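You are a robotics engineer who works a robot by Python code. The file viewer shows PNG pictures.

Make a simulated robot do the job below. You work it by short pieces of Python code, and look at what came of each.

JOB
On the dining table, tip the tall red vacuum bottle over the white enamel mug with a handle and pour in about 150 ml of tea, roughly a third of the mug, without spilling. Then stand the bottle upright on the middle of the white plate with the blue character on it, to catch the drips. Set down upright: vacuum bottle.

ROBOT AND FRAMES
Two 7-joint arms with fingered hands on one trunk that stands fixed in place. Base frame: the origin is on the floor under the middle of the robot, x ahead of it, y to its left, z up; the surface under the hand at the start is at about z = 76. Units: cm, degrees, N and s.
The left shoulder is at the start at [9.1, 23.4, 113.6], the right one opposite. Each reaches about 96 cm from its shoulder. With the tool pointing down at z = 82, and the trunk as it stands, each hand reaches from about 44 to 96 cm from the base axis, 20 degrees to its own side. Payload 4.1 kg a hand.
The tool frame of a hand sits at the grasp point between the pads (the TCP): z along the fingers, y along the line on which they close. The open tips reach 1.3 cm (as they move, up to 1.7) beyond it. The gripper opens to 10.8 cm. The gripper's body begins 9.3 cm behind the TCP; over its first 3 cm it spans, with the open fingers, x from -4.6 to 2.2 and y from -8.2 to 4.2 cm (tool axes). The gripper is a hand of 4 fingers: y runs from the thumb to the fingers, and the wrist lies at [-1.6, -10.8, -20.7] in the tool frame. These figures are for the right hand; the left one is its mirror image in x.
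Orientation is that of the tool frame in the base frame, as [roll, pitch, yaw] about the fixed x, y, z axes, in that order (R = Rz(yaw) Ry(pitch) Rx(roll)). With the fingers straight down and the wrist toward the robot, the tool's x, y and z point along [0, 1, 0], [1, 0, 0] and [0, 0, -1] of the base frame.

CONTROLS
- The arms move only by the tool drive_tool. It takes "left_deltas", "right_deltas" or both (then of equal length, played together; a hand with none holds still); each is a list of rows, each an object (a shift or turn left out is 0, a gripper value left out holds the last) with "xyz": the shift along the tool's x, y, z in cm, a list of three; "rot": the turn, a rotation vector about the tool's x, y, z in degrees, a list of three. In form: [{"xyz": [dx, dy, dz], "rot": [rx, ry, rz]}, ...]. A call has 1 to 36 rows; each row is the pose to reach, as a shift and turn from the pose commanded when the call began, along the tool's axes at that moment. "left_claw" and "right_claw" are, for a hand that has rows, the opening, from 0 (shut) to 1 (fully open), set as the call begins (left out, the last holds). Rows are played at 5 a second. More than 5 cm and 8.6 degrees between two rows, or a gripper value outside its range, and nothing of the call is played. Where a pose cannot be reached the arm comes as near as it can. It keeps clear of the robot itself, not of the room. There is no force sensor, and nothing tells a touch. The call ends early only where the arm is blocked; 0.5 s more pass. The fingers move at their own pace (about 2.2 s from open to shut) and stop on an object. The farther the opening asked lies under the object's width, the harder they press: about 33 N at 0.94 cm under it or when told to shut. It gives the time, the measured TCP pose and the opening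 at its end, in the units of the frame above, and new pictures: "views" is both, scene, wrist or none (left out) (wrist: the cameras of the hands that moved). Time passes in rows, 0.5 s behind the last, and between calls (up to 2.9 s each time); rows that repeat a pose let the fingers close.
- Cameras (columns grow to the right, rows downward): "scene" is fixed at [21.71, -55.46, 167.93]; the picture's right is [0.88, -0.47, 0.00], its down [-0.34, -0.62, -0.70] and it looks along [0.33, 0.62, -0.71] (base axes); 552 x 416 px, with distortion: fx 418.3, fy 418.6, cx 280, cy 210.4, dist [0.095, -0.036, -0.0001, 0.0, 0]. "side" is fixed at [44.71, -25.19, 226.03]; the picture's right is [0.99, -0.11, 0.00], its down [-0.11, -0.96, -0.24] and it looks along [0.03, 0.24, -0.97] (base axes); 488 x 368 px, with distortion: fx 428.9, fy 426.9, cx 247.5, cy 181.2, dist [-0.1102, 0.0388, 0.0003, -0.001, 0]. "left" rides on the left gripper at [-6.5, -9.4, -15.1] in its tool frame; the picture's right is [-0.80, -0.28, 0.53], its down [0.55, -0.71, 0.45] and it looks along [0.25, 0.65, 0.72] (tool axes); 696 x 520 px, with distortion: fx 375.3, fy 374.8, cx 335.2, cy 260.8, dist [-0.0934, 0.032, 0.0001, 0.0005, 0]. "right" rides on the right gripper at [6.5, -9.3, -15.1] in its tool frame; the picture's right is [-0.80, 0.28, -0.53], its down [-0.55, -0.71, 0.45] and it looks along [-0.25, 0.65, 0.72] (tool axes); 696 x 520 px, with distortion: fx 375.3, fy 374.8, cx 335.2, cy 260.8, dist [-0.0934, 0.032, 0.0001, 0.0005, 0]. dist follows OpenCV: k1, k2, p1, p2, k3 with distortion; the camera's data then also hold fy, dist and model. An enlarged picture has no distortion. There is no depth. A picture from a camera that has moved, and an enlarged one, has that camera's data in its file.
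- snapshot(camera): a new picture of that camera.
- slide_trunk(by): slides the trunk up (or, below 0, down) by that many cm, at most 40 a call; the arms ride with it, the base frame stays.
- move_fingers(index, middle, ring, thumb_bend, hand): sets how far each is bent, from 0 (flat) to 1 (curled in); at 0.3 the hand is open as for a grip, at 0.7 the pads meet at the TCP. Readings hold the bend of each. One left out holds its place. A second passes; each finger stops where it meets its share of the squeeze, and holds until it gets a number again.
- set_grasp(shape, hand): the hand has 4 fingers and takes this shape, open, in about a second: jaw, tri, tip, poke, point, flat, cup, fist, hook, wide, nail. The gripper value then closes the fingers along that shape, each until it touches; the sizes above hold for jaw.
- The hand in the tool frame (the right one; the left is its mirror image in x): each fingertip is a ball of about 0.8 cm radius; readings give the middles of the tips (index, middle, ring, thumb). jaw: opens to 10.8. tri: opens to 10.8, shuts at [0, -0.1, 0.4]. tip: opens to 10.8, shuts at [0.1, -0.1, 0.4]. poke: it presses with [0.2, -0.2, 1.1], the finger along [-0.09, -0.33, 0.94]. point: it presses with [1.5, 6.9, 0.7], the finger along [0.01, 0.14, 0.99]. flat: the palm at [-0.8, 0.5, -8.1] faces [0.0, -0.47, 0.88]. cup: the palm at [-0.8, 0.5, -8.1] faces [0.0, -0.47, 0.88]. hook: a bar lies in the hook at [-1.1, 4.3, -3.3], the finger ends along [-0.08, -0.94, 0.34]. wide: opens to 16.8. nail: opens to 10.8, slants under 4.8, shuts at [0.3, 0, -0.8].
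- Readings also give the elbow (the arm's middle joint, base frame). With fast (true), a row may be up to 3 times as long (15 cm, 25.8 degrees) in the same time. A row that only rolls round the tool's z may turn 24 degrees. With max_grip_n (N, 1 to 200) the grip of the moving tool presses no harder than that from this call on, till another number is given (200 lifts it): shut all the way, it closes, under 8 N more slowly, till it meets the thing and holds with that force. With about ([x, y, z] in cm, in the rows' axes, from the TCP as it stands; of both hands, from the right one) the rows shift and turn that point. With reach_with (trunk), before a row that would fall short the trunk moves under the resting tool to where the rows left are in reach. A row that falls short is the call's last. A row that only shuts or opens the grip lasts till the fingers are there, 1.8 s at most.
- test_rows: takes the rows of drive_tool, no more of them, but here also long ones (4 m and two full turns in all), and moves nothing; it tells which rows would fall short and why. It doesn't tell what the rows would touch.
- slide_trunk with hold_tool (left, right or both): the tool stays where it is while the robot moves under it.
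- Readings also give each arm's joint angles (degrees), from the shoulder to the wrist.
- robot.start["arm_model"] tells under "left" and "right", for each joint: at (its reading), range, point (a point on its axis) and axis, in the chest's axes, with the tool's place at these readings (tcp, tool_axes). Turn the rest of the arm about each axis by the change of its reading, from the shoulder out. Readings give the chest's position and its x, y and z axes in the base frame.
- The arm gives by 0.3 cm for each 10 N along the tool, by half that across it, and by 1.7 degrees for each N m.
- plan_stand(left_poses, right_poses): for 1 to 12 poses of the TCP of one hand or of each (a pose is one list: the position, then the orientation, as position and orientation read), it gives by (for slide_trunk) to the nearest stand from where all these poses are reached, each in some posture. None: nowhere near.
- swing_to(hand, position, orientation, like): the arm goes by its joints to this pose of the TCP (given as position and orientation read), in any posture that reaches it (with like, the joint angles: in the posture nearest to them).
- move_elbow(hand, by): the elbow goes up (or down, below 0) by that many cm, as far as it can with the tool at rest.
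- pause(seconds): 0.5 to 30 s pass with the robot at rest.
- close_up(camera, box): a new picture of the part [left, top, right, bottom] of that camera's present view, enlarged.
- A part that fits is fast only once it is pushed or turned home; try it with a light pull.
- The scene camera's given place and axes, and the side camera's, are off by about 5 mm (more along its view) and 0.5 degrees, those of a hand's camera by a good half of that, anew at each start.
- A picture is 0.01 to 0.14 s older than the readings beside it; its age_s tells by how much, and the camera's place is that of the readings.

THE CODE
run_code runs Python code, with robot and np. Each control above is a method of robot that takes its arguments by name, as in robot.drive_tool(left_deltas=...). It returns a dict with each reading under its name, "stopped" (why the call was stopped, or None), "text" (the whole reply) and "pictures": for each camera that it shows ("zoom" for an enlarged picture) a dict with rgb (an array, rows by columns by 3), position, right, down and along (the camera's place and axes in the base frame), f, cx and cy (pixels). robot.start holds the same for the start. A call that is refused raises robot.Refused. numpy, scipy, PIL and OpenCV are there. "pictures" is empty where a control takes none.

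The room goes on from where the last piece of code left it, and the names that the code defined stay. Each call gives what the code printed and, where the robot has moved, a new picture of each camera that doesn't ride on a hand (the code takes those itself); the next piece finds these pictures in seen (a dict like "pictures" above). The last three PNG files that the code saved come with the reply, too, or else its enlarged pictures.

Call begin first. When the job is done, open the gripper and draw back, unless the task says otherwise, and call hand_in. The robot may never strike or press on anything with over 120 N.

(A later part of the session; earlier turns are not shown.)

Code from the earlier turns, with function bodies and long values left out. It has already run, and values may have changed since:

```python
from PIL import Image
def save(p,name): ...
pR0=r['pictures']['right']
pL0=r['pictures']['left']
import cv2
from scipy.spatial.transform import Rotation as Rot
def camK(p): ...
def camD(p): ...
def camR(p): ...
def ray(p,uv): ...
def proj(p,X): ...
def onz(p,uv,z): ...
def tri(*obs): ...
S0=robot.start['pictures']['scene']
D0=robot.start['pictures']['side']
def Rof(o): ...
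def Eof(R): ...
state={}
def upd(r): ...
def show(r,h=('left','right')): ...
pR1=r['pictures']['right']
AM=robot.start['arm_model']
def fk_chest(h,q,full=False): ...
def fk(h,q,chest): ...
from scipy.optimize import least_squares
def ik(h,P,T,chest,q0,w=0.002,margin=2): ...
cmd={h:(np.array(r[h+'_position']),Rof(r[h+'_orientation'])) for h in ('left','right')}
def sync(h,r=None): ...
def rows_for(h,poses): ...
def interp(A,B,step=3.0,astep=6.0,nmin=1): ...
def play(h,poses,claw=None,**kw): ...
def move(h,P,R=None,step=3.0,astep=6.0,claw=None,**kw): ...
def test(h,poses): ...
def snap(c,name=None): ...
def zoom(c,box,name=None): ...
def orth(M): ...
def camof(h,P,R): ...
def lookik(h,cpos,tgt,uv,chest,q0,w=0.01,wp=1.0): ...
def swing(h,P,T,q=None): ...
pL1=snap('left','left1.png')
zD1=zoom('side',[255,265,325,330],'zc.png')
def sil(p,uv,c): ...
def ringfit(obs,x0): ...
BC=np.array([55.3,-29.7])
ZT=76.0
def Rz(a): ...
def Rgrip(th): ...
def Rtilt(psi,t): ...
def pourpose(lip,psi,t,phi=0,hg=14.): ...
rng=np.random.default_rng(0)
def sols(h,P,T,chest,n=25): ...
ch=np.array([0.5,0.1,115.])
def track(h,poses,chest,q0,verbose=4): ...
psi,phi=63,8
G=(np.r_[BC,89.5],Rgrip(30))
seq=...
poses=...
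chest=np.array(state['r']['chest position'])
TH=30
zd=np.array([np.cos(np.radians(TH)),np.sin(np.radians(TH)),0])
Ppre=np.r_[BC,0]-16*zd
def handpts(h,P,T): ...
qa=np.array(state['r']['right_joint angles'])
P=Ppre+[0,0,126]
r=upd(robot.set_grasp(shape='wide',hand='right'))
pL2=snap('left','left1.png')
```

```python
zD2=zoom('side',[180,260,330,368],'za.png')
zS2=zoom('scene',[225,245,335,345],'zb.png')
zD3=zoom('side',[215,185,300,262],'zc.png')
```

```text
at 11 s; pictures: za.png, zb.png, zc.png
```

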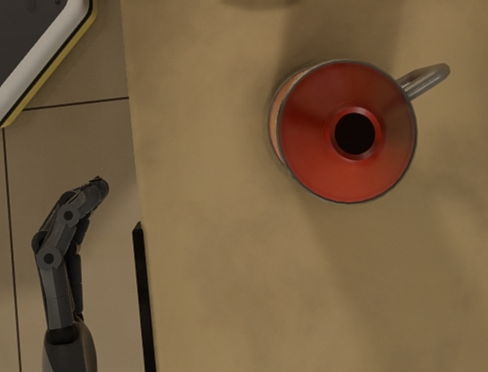

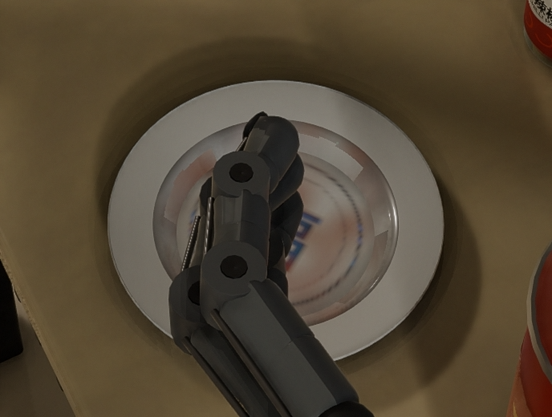

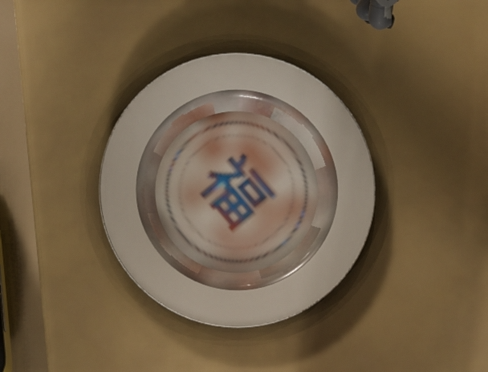

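```python
print('plate outer',ringfit([(zD3,u) for u in [(237,53),(375,190),(237,327),(99,190),(140,93),(335,93),(140,287),(335,287)]]+[(zS2,u) for u in [(275,80),(443,225),(107,222),(350,355),(160,120),(395,122),(150,322)]]+[(pL2,u) for u in [(345,370),(325,318),(260,470),(200,432)]],[49,-4,78,10]))
print('plate inner',ringfit([(zD3,u) for u in [(237,90),(338,190),(237,290),(136,190)]]+[(zS2,u) for u in [(398,222),(153,222),(310,122),(320,324),(230,126)]],[49,-4,78,7]))
print('plate floor',ringfit([(zD3,u) for u in [(237,111),(318,192),(237,273),(156,192)]]+[(zS2,u) for u in [(374,232),(305,148),(325,305)]],[49,-4,77,6]))
print('bar',tri((zD2,(139,222)),(pL2,(520,368))))
print('edge',[onz(zD2,u,76) for u in [(121,5),(141,215),(158,368)]])
print('edge2',[onz(seen['side'],u,76) for u in [(202,99),(414,81),(345,86)]])
print('handle',onz(zD2,(448,68),96.6),onz(zD2,(402,92),99.5))
print('jar',ringfit([(seen['side'],u) for u in [(327,191),(337,201),(327,211),(317,201)]]+[(seen['scene'],u) for u in [(354,224),(367,233),(342,233)]],[74,0,85,3]))
zD4=zoom('side',[285,80,340,135],'za.png')
zR4=zoom('right',[40,115,135,200],'zb.png')
zS4=zoom('scene',[255,130,325,195],'zc.png')
```

```text
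plate outer (array([49.78, -4.07, 78.4 , 10.01]), np.float64(0.5102194159763034))
plate inner (array([49.69, -4.28, 78.58,  7.28]), np.float64(0.4002999499023536))
plate floor (array([49.84, -4.43, 77.85,  5.77]), np.float64(0.4727918004067124))
bar (array([ 37.82, -36.88,  88.36]), array([2.13, 2.13]))
edge [array([ 35.16, -14.89,  76.  ]), array([ 35.23, -36.68,  76.  ]), array([ 35.52, -51.65,  76.  ])]
edge2 [array([35.17, 45.87, 76.  ]), array([118.22,  45.03,  76.  ]), array([90.44, 45.47, 76.  ])]
handle [ 66.02 -25.36  96.6 ] [ 61.11 -26.98  99.5 ]
jar (array([74.24, -0.04, 84.92,  3.4 ]), np.float64(0.3232308107741093))
at 11 s; pictures: za.png, zb.png, zc.png
```

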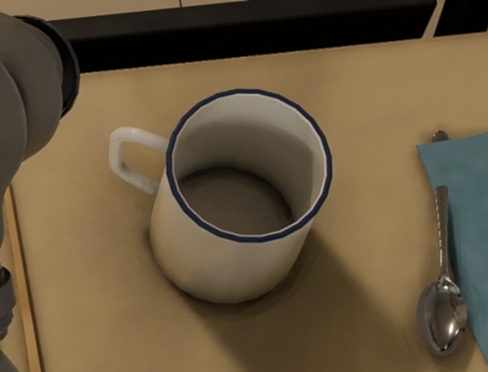

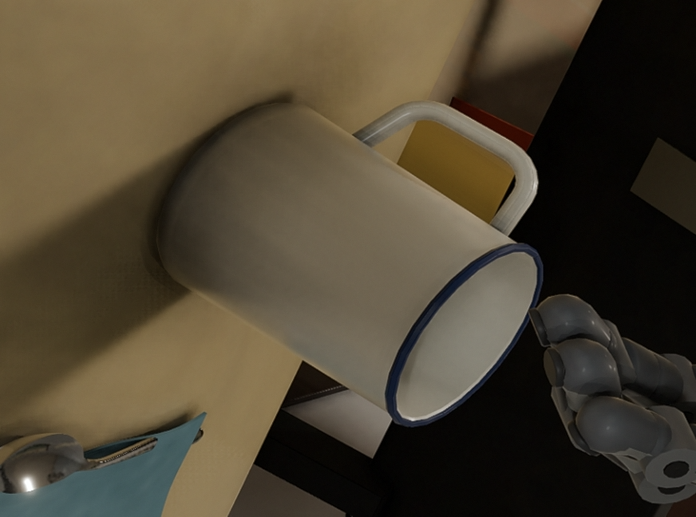

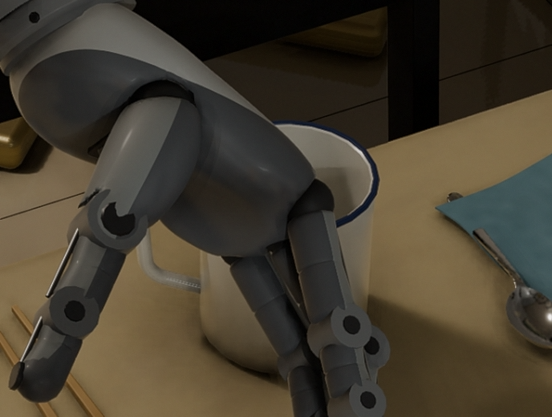

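```python
print('bar',tri((zD2,(139,222)),(pL2,(460,405))))
zb=zoom('left',[420,330,560,435],'za.png')
rimD=[(250,91),(310,117),(330,165),(312,215),(250,239),(192,215),(169,160),(190,113)]
rimR=[(520,247),(541,275),(520,335),(470,395),(410,423),(391,395),(410,335),(460,278)]
rimS=[(290,123),(350,140),(376,180),(350,218)]
print('rim',ringfit([(zD4,u) for u in rimD]+[(zR4,u) for u in rimR]+[(zS4,u) for u in rimS],[75,35,85,4]))
print('rim',ringfit([(zR4,u) for u in rimR]+[(pL0,u) for u in [(350,295),(367,318),(338,351),(317,328)]],[75,35,85,4]))
MC=np.array([74.8,35.3])
for uv in [(300,102),(400,168),(510,238),(190,291),(290,350),(385,410)]: print(uv,sil(zR4,uv,MC))
for z in (75.5,76,76.5):
    X=np.array([onz(zR4,u,z) for u in [(280,100),(230,120),(180,175),(160,230)]]);print(z,np.hypot(X[:,0]-MC[0],X[:,1]-MC[1]))
    X=np.array([onz(zD4,u,z) for u in [(185,180),(230,166),(270,183),(293,215)]]);print(' in',z,np.hypot(X[:,0]-MC[0],X[:,1]-MC[1]))
```

```text
bar (array([ 34.48, -37.25,  75.32]), array([0.46, 0.46]))
rim (array([75.26, 35.21, 85.32,  4.37]), np.float64(0.5156108699441626))
rim (array([75.58, 35.54, 85.15,  4.5 ]), np.float64(0.41335264770838354))
(300, 102) (np.float64(-3.41), np.float64(75.69))
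(400, 168) (np.float64(-3.4), np.float64(79.83))
(510, 238) (np.float64(-3.48), np.float64(84.45))
(190, 291) (np.float64(5.18), np.float64(76.8))
(290, 350) (np.float64(5.06), np.float64(80.76))
(385, 410) (np.float64(5.08), np.float64(84.69))
75.5 [3.17 3.2  3.63 4.21]
 in 75.5 [3.82 4.3  4.4  4.44]
76 [3.64 4.22 4.63 4.79]
 in 76 [3.66 4.06 4.18 4.3 ]
76.5 [4.35 5.27 5.67 5.53]
 in 76.5 [3.52 3.83 3.96 4.17]
at 11 s; pictures: za.png
```

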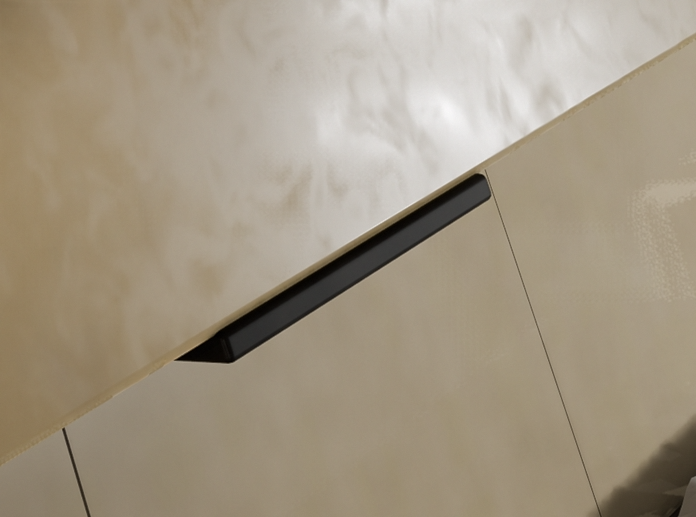

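```python
print('chair',tri((S0,(207,127)),(D0,(253,45))),tri((S0,(318,96)),(D0,(366,37))))
print('bowl',ringfit([(D0,u) for u in [(239,112),(255,126),(239,141),(223,126)]]+[(S0,u) for u in [(199,205),(237,201),(218,189),(218,216)]],[50,32,82,5]))
MC=np.array([75.3,35.3])
q0=np.array(state['r']['left_joint angles'])
for cp in ([63,52,111],[68,54,111],[60,48,113]):
  for uv in ((480,180),(400,130),(520,300)):
    q,P,T,pts,e=lookik('left',np.array(cp),[75,35,84],uv,ch,q0)
    hp=handpts('left',P,T)
    print(cp,uv,q.round(),'tcp',P.round(),round(e,2),'elb',pts[3].round(),'wr',pts[5].round())
```

```text
chair (array([56.12, 59.14, 88.84]), array([0.06, 0.06])) (array([97.99, 57.93, 89.33]), array([0.35, 0.35]))
bowl (array([47.72, 30.67, 82.6 ,  5.62]), np.float64(0.23782900543756647))
[63, 52, 111] (480, 180) [  32.   73.  -24.   68.  -73.   84. -119.] tcp [60. 44. 94.] 0.01 elb [ 23.  59. 108.] wr [ 56.  59. 112.]
[63, 52, 111] (400, 130) [  29.   68.  -19.   69.  -64.   84. -115.] tcp [60. 40. 97.] 0.01 elb [ 23.  58. 105.] wr [ 56.  59. 110.]
[63, 52, 111] (520, 300) [  32.   74.  -24.   70.  -85.   70. -121.] tcp [64. 48. 92.] 0.01 elb [ 22.  59. 109.] wr [ 55.  58. 112.]
[68, 54, 111] (480, 180) [  43.   68.  -29.   54.  -71.   97. -111.] tcp [62. 43. 96.] 0.02 elb [ 28.  56. 108.] wr [ 61.  60. 113.]
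[68, 54, 111] (400, 130) [  39.   65.  -24.   57.  -61.   94. -105.] tcp [63. 40. 99.] 0.02 elb [ 28.  56. 106.] wr [ 60.  60. 111.]
[68, 54, 111] (520, 300) [  43.   70.  -30.   56.  -83.   84. -117.] tcp [65. 48. 93.] 0.02 elb [ 27.  57. 109.] wr [ 60.  60. 113.]
[60, 48, 113] (480, 180) [  31.   77.  -24.   78.  -80.   77. -123.] tcp [59. 44. 95.] 0.01 elb [ 21.  60. 110.] wr [ 54.  55. 114.]
[60, 48, 113] (400, 130) [  27.   73.  -19.   78.  -71.   80. -120.] tcp [58. 39. 96.] 0.01 elb [ 21.  59. 107.] wr [ 54.  55. 112.]
[60, 48, 113] (520, 300) [  30.   79.  -23.   80.  -92.   64. -124.] tcp [64. 48. 94.] 0.0 elb [ 20.  60. 111.] wr [ 53.  55. 114.]
at 11 s; pictures: none, as the robot has not moved
```

```python
import warnings; warnings.filterwarnings('ignore')
r=upd(robot.set_grasp(shape='fist',hand='left'))
r=upd(robot.slide_trunk(by=-11,hold_tool='left'));show(r)
sync('right')
chest=np.array(r['chest position'])
q0=np.array(r['left_joint angles'])
q,P,T,pts,e=lookik('left',np.array([64,24,113]),[75.3,35.3,82],(480,220),chest,q0)
print(q,P,e,pts[3],pts[5])
poses=interp(cmd['left'],(P+[0,0,4],T))+[(P,T)]
print(test('left',poses))
```

```text
t 14.5 stopped None
left [54.0, 4.14, 104.57] [-129.1, 51.6, 117.0] gap 0.01 j [46.8, 47.7, -29.2, 101.1, -82.7, 68.7, -113.7] elb [35.05, 47.33, 102.25]
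right [41.47, -37.8, 114.88] [43.9, 89.8, 73.9] gap 16.74 j [64.1, 128.2, -81.3, 119.7, -151.9, -65.3, 157.7] elb [-0.42, -57.25, 133.1]
chest [0.35, -0.13, 116.01]
[  66.4    65.09  -49.75   91.55 -122.74  103.19 -109.27] [63.58 35.55 97.96] 0.015086619969515252 [ 34.85  51.65 116.66] [ 58.94  28.93 119.93]
every row is in reach
left fingertips at the last pose, as now bent (base frame): [[65.3, 35.7, 99.3], [63.6, 35.6, 104.3], [62.5, 36.6, 105.2], [66.2, 36.0, 100.5]]
at 14 s; pictures: scene, side
```

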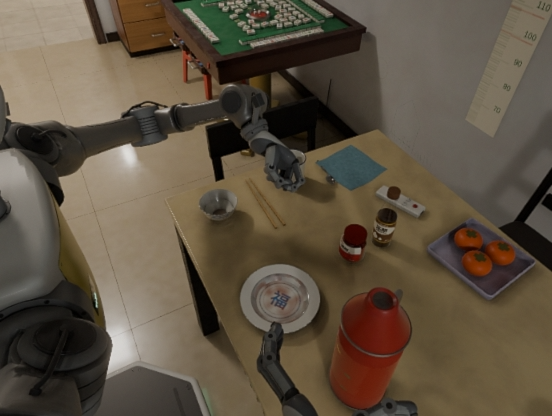

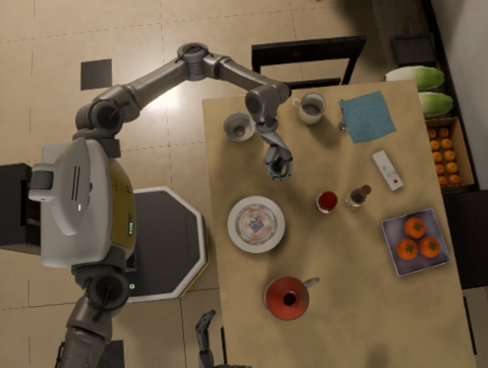

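```python
r=play('left',poses);show(r,['left'])
def zoomat(c,X,half,name=None,p=None):
    p=p or snap(c); uv=proj(p,X)[0]; H,W=p['rgb'].shape[:2]
    b=[max(0,uv[0]-half*W/H),max(0,uv[1]-half),min(W,uv[0]+half*W/H),min(H,uv[1]+half)]
    return zoom(c,b,name)
zM1=zoomat('left',[75.3,35.3,82],85,'za.png')
q0=np.array(r['left_joint angles'])
q,Pobs,Tobs,pts,e=lookik('left',np.array([64,52,113]),[75.3,35.3,83],(500,270),chest,[32,74,-24,70,-85,70,-121])
print(q,Pobs,e)
poses=interp(cmd['left'],(Pobs+[0,0,4],Tobs))+[(Pobs+[0,0,2],Tobs),(Pobs,Tobs)]
t=test('left',poses);print(t)
if t.startswith('every'):
    r=play('left',poses);show(r,['left'])
    pL3=snap('left','left1.png')
    zM2=zoomat('left',[75.3,35.3,82],85,'zb.png',pL3)
```

```text
t 17.8 stopped None
left [63.57, 35.58, 97.99] [-172.1, -9.3, 130.9] gap 0.01 j [70.5, 67.4, -55.6, 92.6, -119.2, 100.8, -106.9] elb [34.84, 51.8, 118.62]
chest [0.34, -0.09, 115.69]
[  35.87   73.85  -25.73   66.86  -83.41   77.47 -120.23] [63.43 47.42 94.61] 0.004182107458366346
every row is in reach
left fingertips at the last pose, as now bent (base frame): [[64.8, 49.1, 95.2], [62.1, 52.2, 98.6], [60.6, 53.0, 98.5], [65.2, 50.5, 95.6]]
t 21.3 stopped None
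left [63.51, 47.37, 94.58] [-133.5, 24.1, 158.6] gap 0.01 j [39.3, 78.4, -35.5, 68.4, -76.2, 72.5, -120.4] elb [23.1, 58.89, 112.69]
chest [0.25, -0.01, 115.73]
at 21 s; pictures: scene, side, za.png, left1.png, zb.png
```

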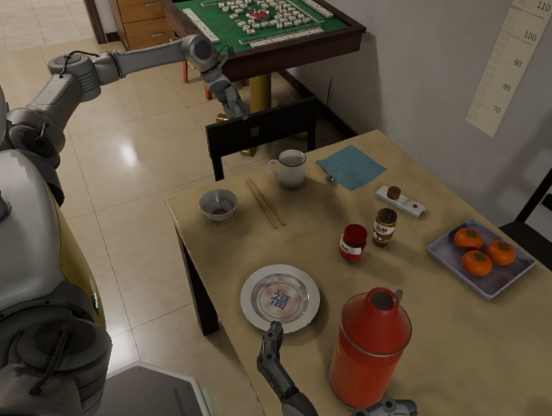

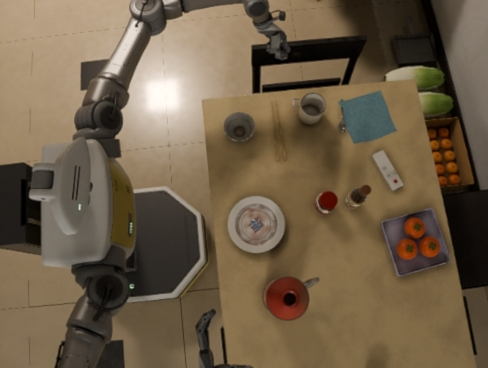

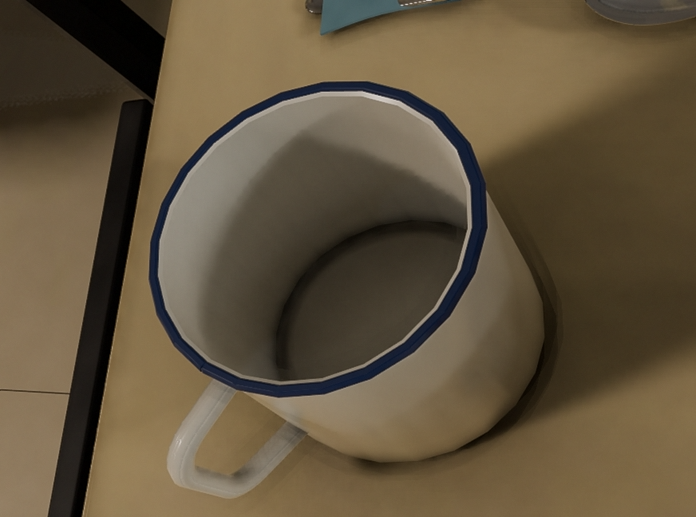

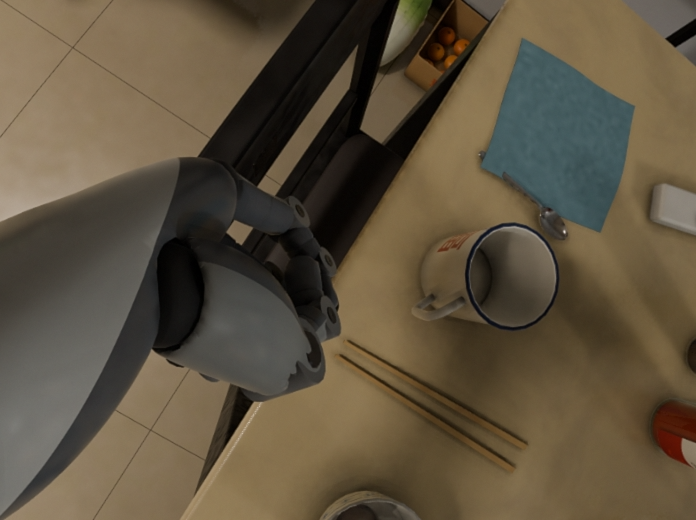

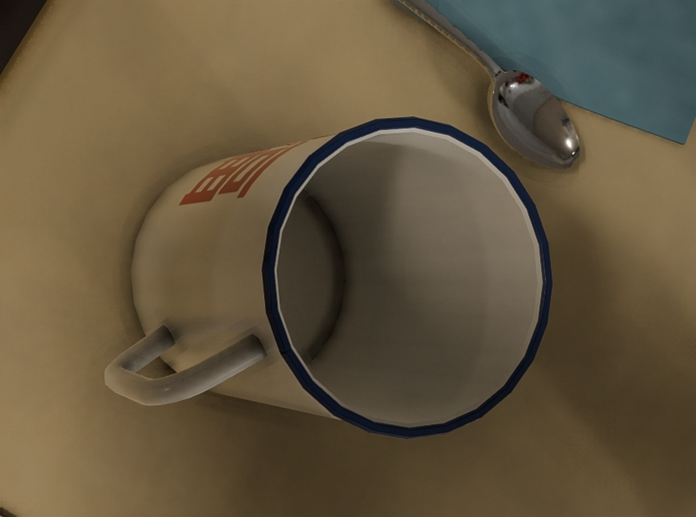

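```python
def bluepts(p,n=150):
    im=np.asarray(p['rgb']).astype(float);R_,G_,B_=im[...,0],im[...,1],im[...,2]
    m=(B_>G_+8)&(B_>R_+12)&(G_<70)
    nl,lab,st,_=cv2.connectedComponentsWithStats(m.astype('uint8'))
    k=1+np.argmax(st[1:,4]); v,u=np.nonzero(lab==k); i=rng.choice(len(u),min(n,len(u)),replace=False)
    return np.c_[u[i],v[i]].astype(float)
def rays(p,uvs):
    n=cv2.undistortPoints(np.array(uvs,float)[:,None,:],camK(p),camD(p))[:,0,:]
    d=np.c_[n,np.ones(len(n))]@camR(p); return np.array(p['position'],float),d
def ringfit2(obs,x0):
    rs=[rays(p,u) for p,u in obs]
    def f(x):
        out=[]
        for o,d in rs:
            X=o+d*((x[2]-o[2])/d[:,2])[:,None]; out.append(np.hypot(X[:,0]-x[0],X[:,1]-x[1])-x[3])
        return np.concatenate(out)
    s=least_squares(f,x0,loss='soft_l1',f_scale=0.2);return s.x,s.fun.std()
b1,b2=bluepts(zM1),bluepts(zM2)
rim,sd=ringfit2([(zM1,b1),(zM2,b2)],[75,35,85,4]);print(rim,sd)
print('inner',ringfit2([(zM1,[(345,94),(430,125),(468,190),(455,280),(380,355),(280,382),(200,355),(160,280),(180,195),(250,120)]),(zM2,[(410,131),(500,170),(537,280),(500,380),(410,422),(310,375),(278,280),(305,180)])],rim))
fl=[(zM1,[(277,350),(290,295),(330,250),(390,224),(450,223)]),(zM2,[(310,195),(335,230),(346,275),(338,320),(318,355)])]
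print('floor',ringfit2(fl,[75,35,76.5,4]))
for uv in [(490,205),(515,255),(540,305),(250,398),(300,432)]: print(uv,sil(zM1,uv,rim))
for uv in [(320,137),(200,165),(330,416),(215,393)]: print(uv,sil(zM2,uv,rim))
for z in (76,76.3,76.6,77):
    print(z,[np.hypot(*(np.array([onz(p,u,z) for u in us])[:,:2]-rim[:2]).T) for p,us in fl])
for z in (75.7,76,76.3):
    print(z,[np.hypot(*(np.array([onz(p,u,z) for u in us])[:,:2]-rim[:2]).T) for p,us in [(zM1,[(543,340),(505,415),(440,457)]),(zM2,[(132,270),(145,215),(140,320)])]])
```

```text
[74.86 35.09 85.57  4.34] 0.08104049168171218
inner (array([74.88, 35.11, 85.51,  4.14]), np.float64(0.052493441722034066))
floor (array([74.82, 35.08, 76.17,  4.15]), np.float64(0.033867743553238974))
(490, 205) (np.float64(4.29), np.float64(82.01))
(515, 255) (np.float64(4.21), np.float64(78.04))
(540, 305) (np.float64(4.12), np.float64(73.2))
(250, 398) (np.float64(-4.41), np.float64(82.48))
(300, 432) (np.float64(-4.45), np.float64(78.1))
(320, 137) (np.float64(-4.33), np.float64(82.67))
(200, 165) (np.float64(-4.25), np.float64(74.73))
(330, 416) (np.float64(4.32), np.float64(82.98))
(215, 393) (np.float64(4.4), np.float64(75.86))
76 [array([4.17, 4.25, 4.23, 4.19, 4.21]), array([4.12, 4.2 , 4.27, 4.26, 4.27])]
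76.3 [array([4.06, 4.1 , 4.07, 4.05, 4.12]), array([3.98, 4.02, 4.08, 4.07, 4.12])]
76.6 [array([3.96, 3.95, 3.91, 3.92, 4.03]), array([3.84, 3.84, 3.88, 3.89, 3.97])]
77 [array([3.82, 3.75, 3.7 , 3.74, 3.91]), array([3.66, 3.6 , 3.61, 3.65, 3.78])]
75.7 [array([4.22, 4.16, 4.25]), array([4.08, 4.17, 4.12])]
76 [array([4.28, 4.25, 4.34]), array([4.2 , 4.27, 4.23])]
76.3 [array([4.33, 4.34, 4.42]), array([4.33, 4.38, 4.35])]
at 21 s; pictures: none, as the robot has not moved
```

```python
MC=np.array([74.86,35.1]);HG=13.5
def lipxy(psi,back): return MC-back*np.array([np.cos(np.radians(psi)),np.sin(np.radians(psi))])
psi,phi=63,8
pre=(Ppre+[0,0,ZT+HG],Rgrip(TH));G=(np.r_[BC,ZT+HG],Rgrip(TH))
way=[pre,G,(np.r_[BC,97],Rgrip(TH)),(np.array([53,-15,99.]),Rgrip(5)),(np.array([62,8,100.]),Rgrip(psi-90+phi))]
way+=[pourpose(np.r_[lipxy(psi,1.5),L],psi,t,phi,HG) for t,L in ((40,104),(60,97),(80,90),(90,88),(100,88),(110,88))]
print(test('right',way))
```

```text
right hand would fall short: row 11 (row 11: the arm would meet the robot's body; short by 0.7 cm and 2.0 degrees; no clear posture reaches the last pose from here; it does with the tool turned by [4.0, 4.0, 14.0] degrees about the base axes; with reach_with the robot looks for a place from which the rows are in reach)
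right fingertips at the last pose, as now bent (base frame): [[61.8, 16.7, 88.4], [62.7, 18.3, 87.8], [63.1, 20.0, 87.2], [67.9, 22.6, 104.6]]
at 21 s; pictures: scene, side
```

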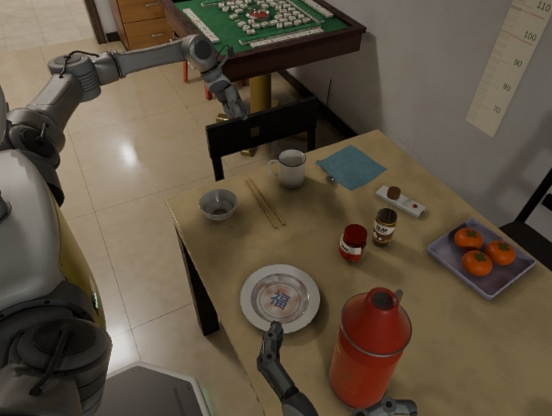

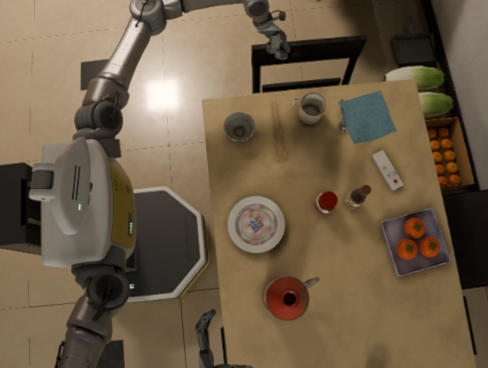

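```python
r=move('right',*pre,step=2.5);show(r,['right'])
r=move('right',np.r_[BC,ZT+HG]-5*zd,step=1.5);show(r,['right']);print(r['right_fingertips'])
za=zoom('side',[235,265,335,345],'za.png')
zb=zoom('scene',[260,280,460,416],'zb.png')
pR3=snap('right','right1.png')
```

```text
t 24.7 stopped None
right [41.56, -37.6, 89.47] [-136.9, 89.7, -106.8] gap 16.74 j [48.0, 98.6, -100.3, 103.9, -148.0, -69.3, 119.2] elb [14.91, -61.27, 121.35]
chest [0.3, -0.02, 115.7]
t 27.4 stopped None
right [50.95, -32.15, 89.52] [-136.9, 89.7, -106.9] gap 16.74 j [53.8, 89.5, -95.6, 100.6, -145.6, -59.3, 124.7] elb [20.49, -60.38, 118.46]
chest [0.41, 0.06, 115.73]
[[0.87, 9.14, -1.98], [-0.98, 9.25, -1.88], [-2.78, 9.17, -2.27], [-1.08, -9.03, -1.68]]
at 27 s; pictures: scene, side, za.png, zb.png, right1.png
```

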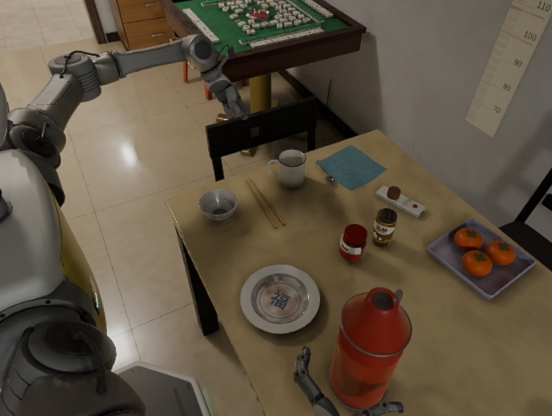

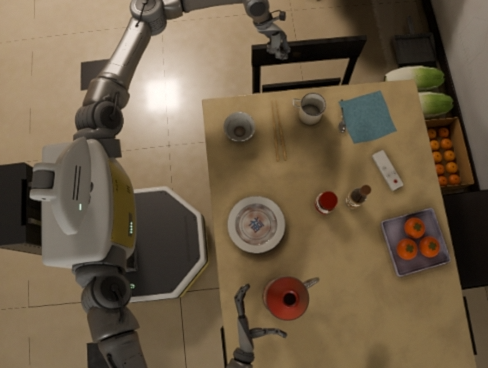

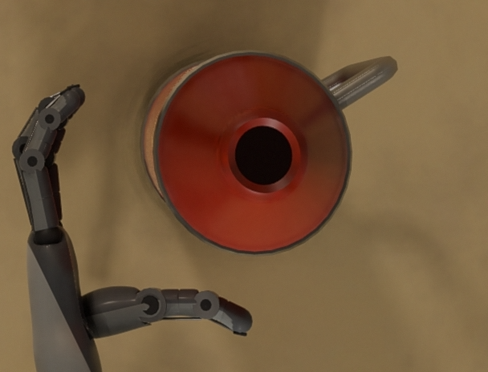

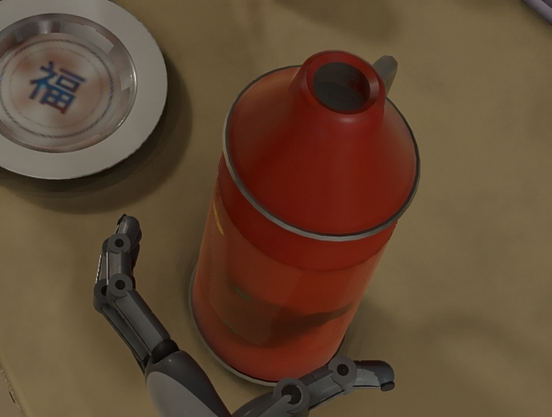

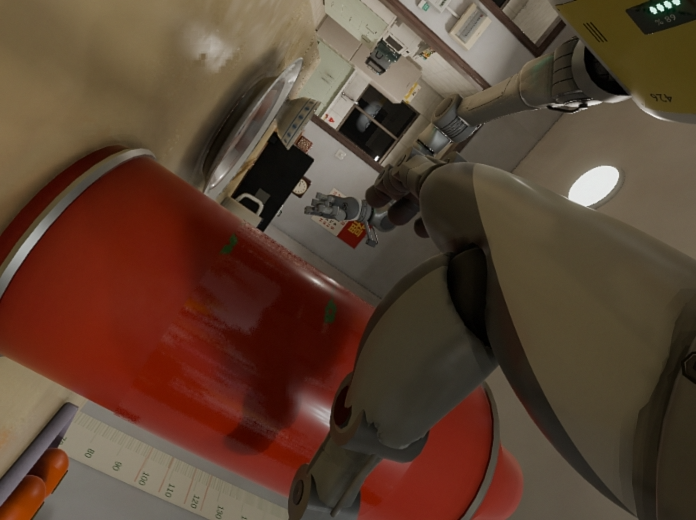

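```python
Pm=np.array(r['right_position']);Tm=Rof(r['right_orientation'])
def totool(X): return (np.array(X)-Pm)@Tm
for n,u in dict(tip=(72,97),dip=(50,118),pip=(32,160),mcp=(48,245),palm1=(70,235),palm2=(78,262),palm3=(81,295),f1=(57,165),f2=(61,215),t0=(110,286),t1=(150,289),t2=(200,290),t3=(230,303),tmcp=(150,304),tip_ip=(206,304),ttip=(240,320)).items():
    print(n,totool(onz(za,u,90.5)))
ring=[(240,49),(310,72),(352,150),(320,225),(245,254),(180,228),(153,150),(185,75)]
X=np.array([onz(za,u,100.7) for u in ring]);
def circ(X):
    A=np.c_[2*X[:,0],2*X[:,1],np.ones(len(X))];s=np.linalg.lstsq(A,X[:,0]**2+X[:,1]**2,rcond=None)[0];return s[:2],np.sqrt(s[2]+s[0]**2+s[1]**2)
c,rr=circ(X);print(c,rr,totool(np.r_[c,90.5]))
for uv in [(155,160),(250,222),(350,287),(20,367),(130,420),(290,490)]: print(uv,sil(pR3,uv,BC))
```

```text
tip [-1.01  9.18 -1.96]
dip [-1.    8.95 -4.  ]
pip [-0.98  7.44 -6.62]
mcp [-0.95  2.33 -9.  ]
palm1 [-0.96  1.97 -7.43]
palm2 [-0.95  0.25 -8.02]
palm3 [-0.94 -1.57 -9.11]
f1 [-0.98  6.16 -5.44]
f2 [-0.96  3.37 -7.15]
t0 [-0.94 -2.26 -7.2 ]
t1 [-0.95 -4.   -5.15]
t2 [-0.95 -6.04 -2.48]
t3 [-0.95 -7.89 -1.36]
tmcp [-0.94 -4.77 -5.72]
tip_ip [-0.94 -6.99 -2.7 ]
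ttip [-0.94 -9.14 -1.48]
[ 55.52 -29.72] 6.269883757345971 [-1.   -0.19  5.17]
(155, 160) (np.float64(-5.58), np.float64(77.33))
(250, 222) (np.float64(-5.68), np.float64(83.29))
(350, 287) (np.float64(-5.79), np.float64(90.27))
(20, 367) (np.float64(6.51), np.float64(78.38))
(130, 420) (np.float64(6.39), np.float64(83.75))
(290, 490) (np.float64(6.09), np.float64(92.91))
at 27 s; pictures: none, as the robot has not moved
```

```python
P0,T0=cmd['right']
r=move('right',P0+T0@np.array([0,-0.6,3.0]),step=1.0)
r=move('right',P0+T0@np.array([0,-0.6,5.5]),step=0.4);show(r,['right']);print(r['right_fingertips'])
za=zoom('side',[250,268,330,338],'za.png')
zb=zoom('scene',[280,280,460,416],'zb.png')
pR4=snap('right','right1.png')
```

```text
t 30.5 stopped None
right [55.93, -29.87, 89.63] [-136.9, 89.7, -106.8] gap 16.74 j [56.9, 83.9, -94.0, 96.0, -145.3, -56.2, 128.2] elb [23.94, -59.13, 117.21]
chest [0.44, 0.07, 115.73]
[[0.87, 9.14, -1.98], [-0.98, 9.25, -1.88], [-2.78, 9.17, -2.27], [-1.08, -9.03, -1.68]]
at 31 s; pictures: scene, side, za.png, zb.png, right1.png
```

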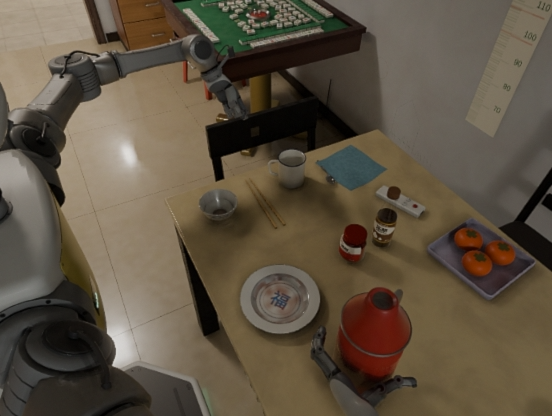

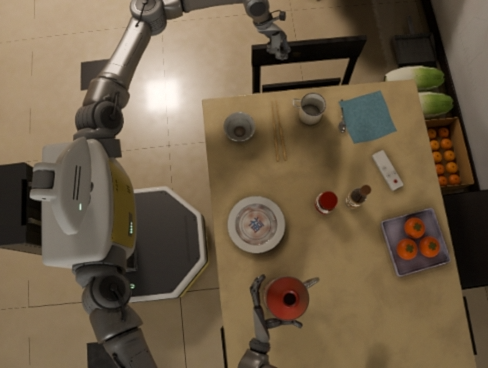

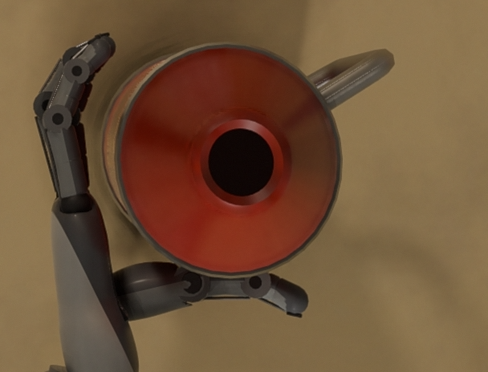

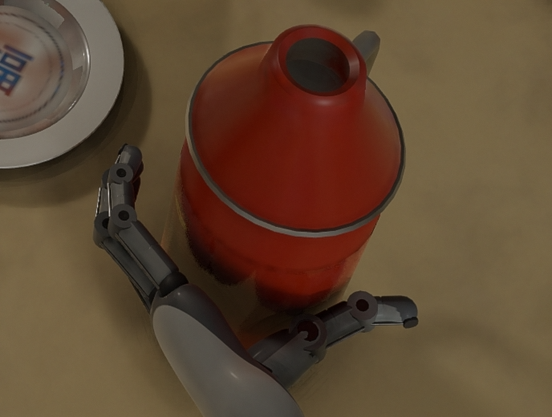

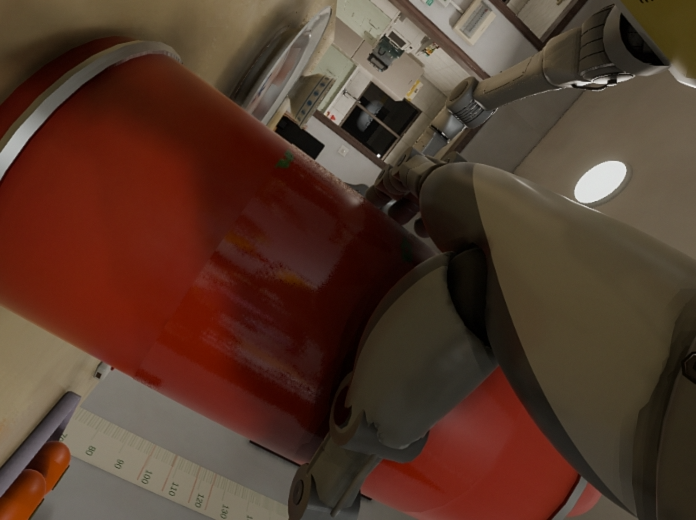

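```python
print(r['right_bend'])
r=upd(robot.move_fingers(index=0.17,middle=0.17,ring=0.17,hand='right'));print(r['right_fingertips'],r['right_bend'],r['right_finger_gap'])
za=zoom('side',[250,268,330,338],'za.png')
```

```text
[0.11, 0.14, 0.1, 0.0]
[[1.02, 8.03, -0.68], [-1.03, 8.29, -0.06], [-2.94, 8.26, -0.73], [-1.08, -9.03, -1.68]] [0.17, 0.19, 0.17, 0.0] 15.82
at 32 s; pictures: scene, side, za.png
```

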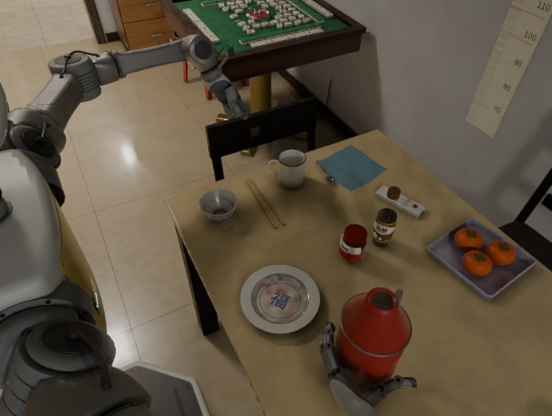

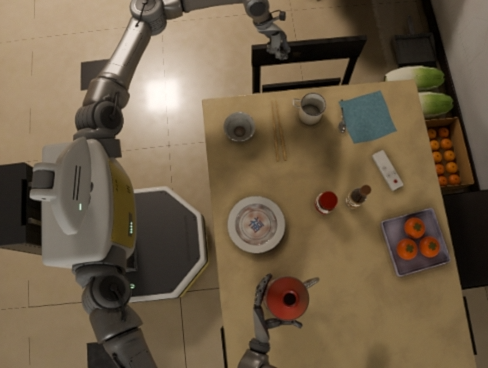

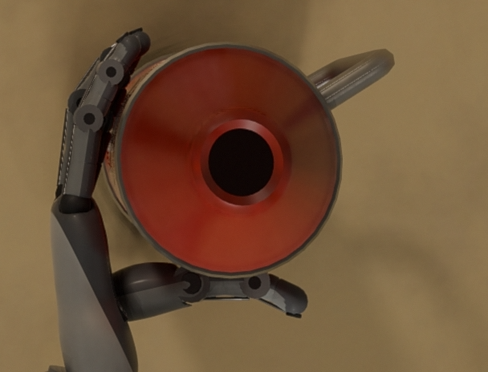

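```python
Pg,Tg=cmd['right']
r=upd(robot.set_grasp(shape='wide',hand='right'))
r=move('right',Pg-Tg@np.array([0,0,10.]),step=1.5)
r=move('right',Pg+Tg@np.array([0,2,-10.]),step=1.5)
ims=[];hz=[]
def hold(h,n=1,claw=None,**kw): return play(h,[cmd[h]]*n,claw,**kw)
for c in (1.0,0.92,0.85,0.78,0.7,0.6):
    r=hold('right',3,claw=c);print(c,r['right_fingertips'],r['right_bend'],r['right_finger_gap'])
    z=zoom('side',[212,275,297,355]);ims.append(np.asarray(z['rgb']));hz.append((z,r))
print(ims[0].shape)
Image.fromarray(np.vstack([np.hstack(ims[:3]),np.hstack(ims[3:])]).astype('uint8')).save('za.png')
```

```text
1.0 [[0.85, 9.09, -1.9], [-0.97, 9.04, -1.88], [-2.63, 9.21, -2.38], [-1.0, -8.99, -1.63]] [0.12, 0.14, 0.1, 0.0] 16.54
0.92 [[0.78, 8.33, -1.2], [-0.96, 8.48, -1.17], [-2.67, 8.61, -1.57], [-1.0, -8.46, -1.38]] [0.17, 0.18, 0.15, 0.0] 15.42
0.85 [[0.78, 7.87, -0.73], [-1.0, 7.81, -0.7], [-2.69, 7.9, -1.12], [-0.97, -7.58, -0.42]] [0.21, 0.21, 0.2, 0.0] 14.06
0.78 [[0.89, 7.25, -0.23], [-0.97, 7.33, -0.32], [-2.67, 7.46, -0.59], [-0.9, -7.09, -0.41]] [0.25, 0.25, 0.23, 0.0] 13.19
0.7 [[0.92, 6.58, 0.15], [-1.0, 6.59, 0.12], [-2.74, 6.7, -0.32], [-0.77, -6.76, -0.14]] [0.28, 0.28, 0.27, 0.37] 11.78
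0.6 [[0.88, 5.86, 0.44], [-1.06, 5.76, 0.39], [-2.78, 5.79, 0.0], [-0.67, -5.83, 0.19]] [0.33, 0.33, 0.33, 0.34] 9.91
(372, 488, 3)
at 43 s; pictures: scene, side, za.png
```

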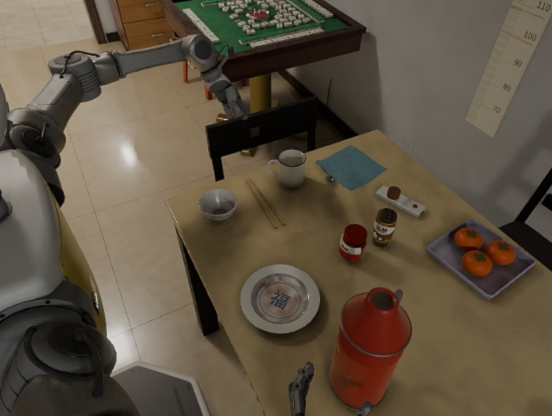

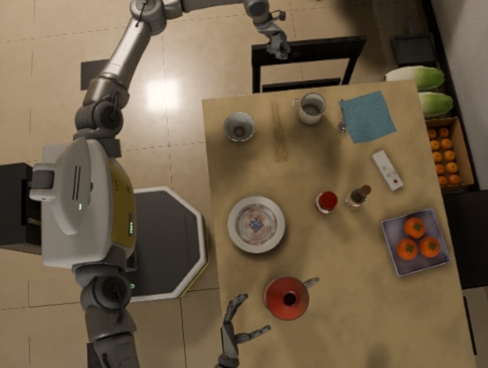

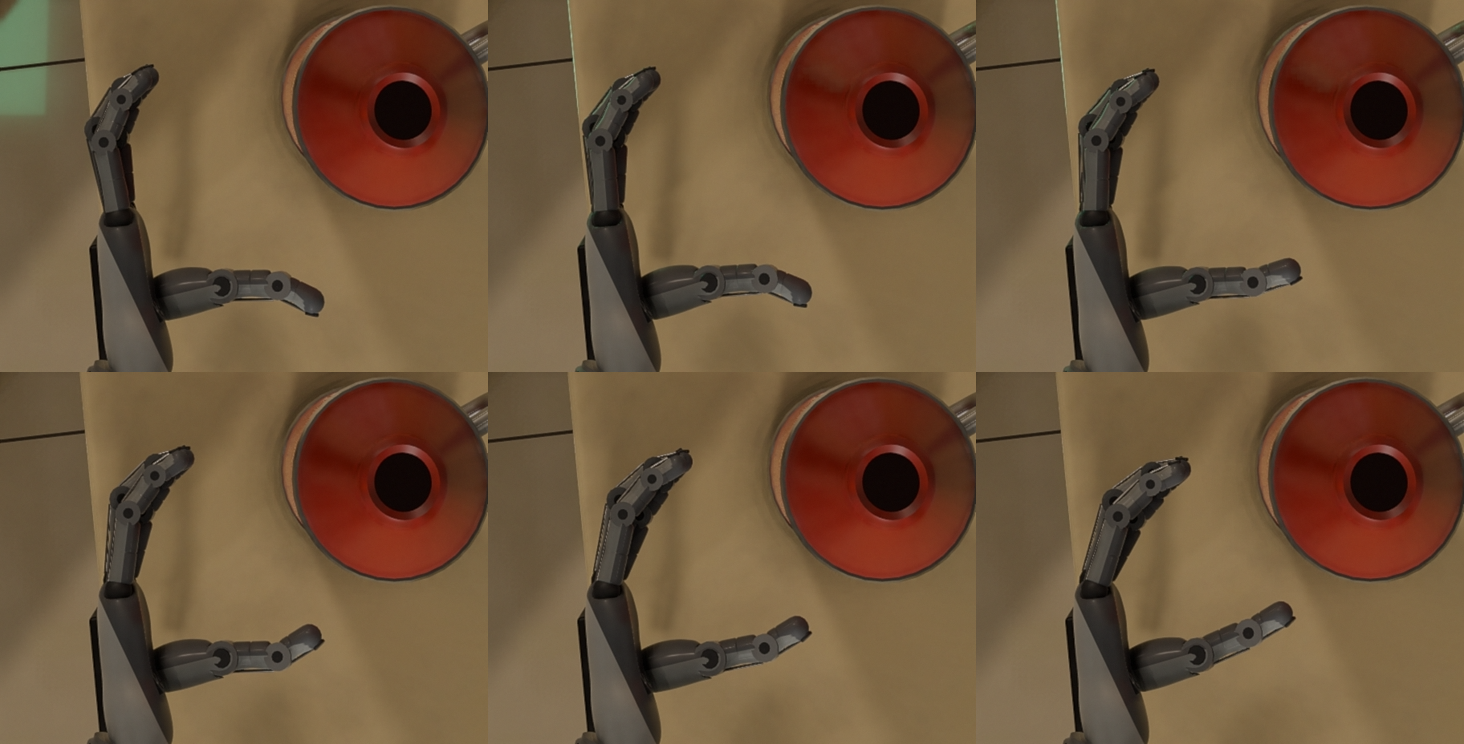

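```python
def outline(k,pts):
    z,rr=hz[k];Pm=np.array(rr['right_position']);Tm=Rof(rr['right_orientation'])
    return np.array([((onz(z,u,90.5)-Pm)@Tm)[1:] for u in pts])
o78=outline(3,[(140,222),(150,250),(140,200),(146,170),(152,150),(163,125),(180,108),(205,268),(240,270),(275,269),(300,257)])
o70=outline(4,[(140,222),(150,250),(143,200),(153,170),(160,150),(172,126),(190,110),(205,268),(240,267),(275,261),(298,248)])
print(o78.T);print(o70.T)
for C in ([0,0],[0.2,-0.2],[0.2,0.2],[0.2,0.5]):
    print(C,np.linalg.norm(o78-C,axis=1)-6.12,'\n      ',np.linalg.norm(o70-C,axis=1)-6.12)
z,rr=hz[3];Pm=np.array(rr['right_position']);Tm=Rof(rr['right_orientation'])
def ringcentre(z,guess,zr=100.7):
    pass
X=np.array([onz(z,(u,v-372),100.7) for u,v in [(390,378),(297,475),(395,581),(330,402),(325,552),(465,405),(470,550)]]);c,rad=circ(X);print(c,rad,(np.r_[c,90.5]-Pm)@Tm,(np.r_[c,90.5]-cmd['right'][0])@cmd['right'][1])
```

```text
[[ 1.78 -0.07  2.92  4.24  5.05  5.93  6.14 -3.17 -4.66 -6.   -6.38]
 [-7.67 -8.18 -6.84 -5.38 -4.3  -2.74 -1.15 -5.89 -4.08 -2.16 -0.36]]
[[ 1.78 -0.07  2.8   3.96  4.73  5.51  5.63 -3.17 -4.51 -5.59 -5.85]
 [-7.67 -8.18 -6.68 -5.   -3.86 -2.28 -0.68 -5.89 -3.97 -1.86 -0.13]]
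[0, 0] [1.75 2.06 1.32 0.74 0.51 0.41 0.13 0.57 0.08 0.26 0.27] 
       [ 1.75  2.06  1.12  0.26 -0.02 -0.16 -0.45  0.57 -0.11 -0.23 -0.27]
[0.2, -0.2] [ 1.52  1.86  1.06  0.45  0.23  0.14 -0.11  0.49  0.1   0.38  0.46] 
       [ 1.52  1.86  0.86 -0.02 -0.3  -0.42 -0.67  0.49 -0.09 -0.09 -0.07]
[0.2, 0.2] [ 1.91  2.26  1.43  0.77  0.49  0.32 -0.03  0.84  0.36  0.51  0.49] 
       [ 1.91  2.26  1.24  0.3  -0.04 -0.26 -0.62  0.84  0.17  0.03 -0.06]
[0.2, 0.5] [2.2  2.56 1.71 1.02 0.7  0.46 0.04 1.1  0.56 0.63 0.52] 
       [ 2.2   2.56  1.52  0.55  0.17 -0.12 -0.56  1.1   0.37  0.13 -0.04]
[ 55.9  -29.78] 6.250478196468675 [-0.94 -1.74 10.17] [-1.   -1.77  9.98]
at 43 s; pictures: none, as the robot has not moved
```

```python
def darkblob(p,uv,thr=28):
    im=np.asarray(p['rgb']).astype(float);m=(im[...,0]<thr+12)&(im[...,1]<thr)
    m=cv2.morphologyEx(m.astype('uint8'),cv2.MORPH_CLOSE,np.ones((3,3),'uint8'))
    nl,lab,st,ce=cv2.connectedComponentsWithStats(m);k=lab[int(uv[1]),int(uv[0])]
    return ce[k],np.sqrt(st[k,4]/np.pi)
for p in (zD1,zD2,za,hz[0][0],hz[3][0],hz[5][0]):
    uv=proj(p,[55.6,-29.7,108])[0];c,rad=darkblob(p,uv);print(onz(p,c,108.0),rad)
print(hz[3][0]['rgb'].shape,proj(hz[3][0],[[55.52+6.3*np.cos(a),-29.72+6.3*np.sin(a),100.7] for a in np.radians([96,186,276])]))
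```

```text
[ 55.59 -29.76 108.  ] 35.588692545881806
[ 55.57 -29.75 108.  ] 20.185060176161283
[ 55.59 -29.76 108.  ] 32.85889733292062
[ 55.58 -29.76 108.  ] 28.690579737455337
[ 55.59 -29.76 108.  ] 28.685031911871718
[ 55.59 -29.76 108.  ] 28.690579737455337
(372, 488, 3) [[366.93   5.83]
 [292.69 128.12]
 [413.99 208.51]]
at 43 s; pictures: none, as the robot has not moved
```

```python
BC=np.array([55.52,-29.77]);Tg=Rgrip(TH)
Pg=np.r_[BC,ZT+HG]-Tg@np.array([0,0.15,0.05])
r=hold('right',4,claw=0.82);print(r['right_fingertips'],r['right_finger_gap'])
r=move('right',Pg-Tg@np.array([0,0,7.]),Tg,step=1.0)
r=move('right',Pg-Tg@np.array([0,0,2.5]),Tg,step=0.8)
r=move('right',Pg,Tg,step=0.35);show(r,['right']);print(r['right_fingertips'])
za=zoom('side',[250,268,330,338],'za.png')
c,rad=darkblob(za,proj(za,[55.6,-29.7,108])[0]);print(onz(za,c,108.0))
zb=zoom('scene',[280,280,460,416],'zb.png')
```

```text
[[0.86, 7.63, -0.61], [-1.02, 7.59, -0.5], [-2.72, 7.72, -0.91], [-0.86, -7.69, -0.43]] 13.86
t 49.8 stopped None
right [55.43, -29.96, 89.68] [-135.7, 89.7, -105.5] gap 13.86 j [57.3, 84.0, -95.2, 96.4, -144.7, -56.5, 127.1] elb [23.51, -58.93, 117.29]
chest [0.47, -0.02, 115.72]
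[[0.86, 7.63, -0.61], [-1.02, 7.59, -0.5], [-2.72, 7.72, -0.91], [-0.86, -7.69, -0.43]]
[ 55.59 -29.76 108.  ]
at 50 s; pictures: scene, side, za.png, zb.png
```

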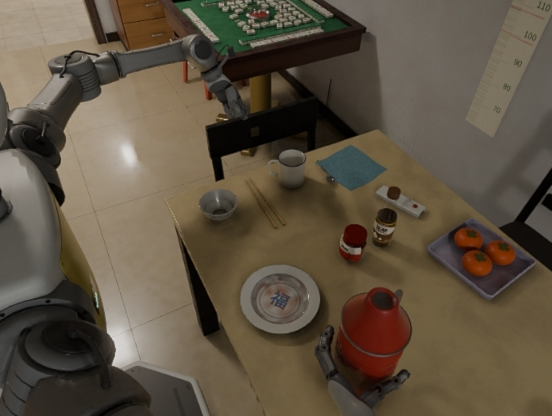

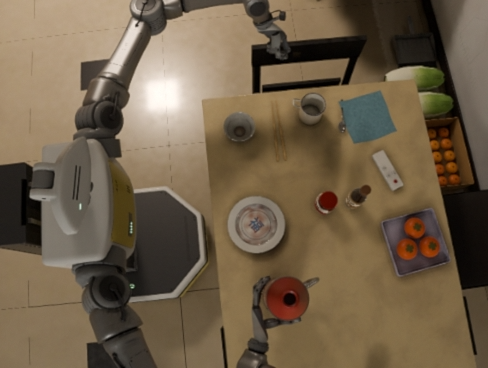

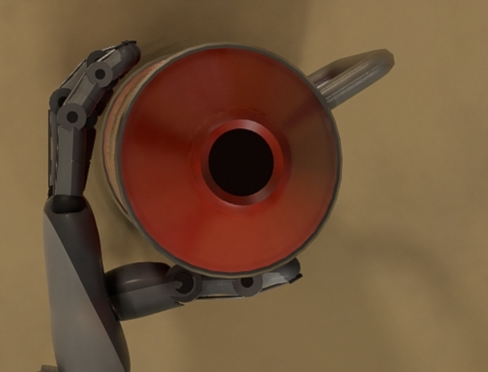

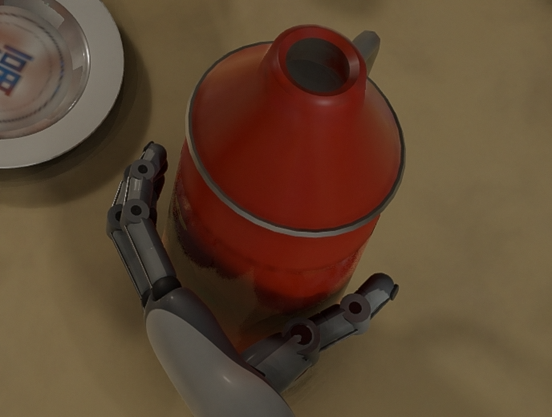

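```python
r=hold('right',4,claw=0.74);print(r['right_fingertips'],r['right_finger_gap'])
pA=snap('right')
r=hold('right',10,claw=0.0);print(r['right_fingertips'],r['right_finger_gap'],r['right_bend']);show(r,['right'])
za=zoom('side',[250,268,330,338],'za.png')
c,rad=darkblob(za,proj(za,[55.6,-29.7,108])[0]);print(onz(za,c,108.0))
zb=zoom('scene',[280,280,460,416],'zb.png')
pG0=snap('right','right1.png');rG0=r
```

```text
[[0.9, 7.0, -0.07], [-1.01, 7.03, 0.03], [-2.68, 7.04, -0.39], [-0.83, -6.89, -0.31]] 12.42
[[0.86, 6.72, 0.0], [-0.84, 6.57, 0.24], [-2.76, 6.72, -0.22], [-0.76, -6.14, 0.11]] 10.74 [0.28, 0.28, 0.27, 0.34]
t 54.6 stopped None
right [55.63, -30.05, 89.72] [-150.2, 89.7, -120.6] gap 10.74 j [57.2, 84.3, -95.1, 96.7, -144.4, -56.2, 127.0] elb [23.61, -59.18, 117.26]
chest [0.43, -0.06, 115.72]
[ 55.6  -29.74 108.  ]
at 55 s; pictures: scene, side, za.png, zb.png, right1.png
```

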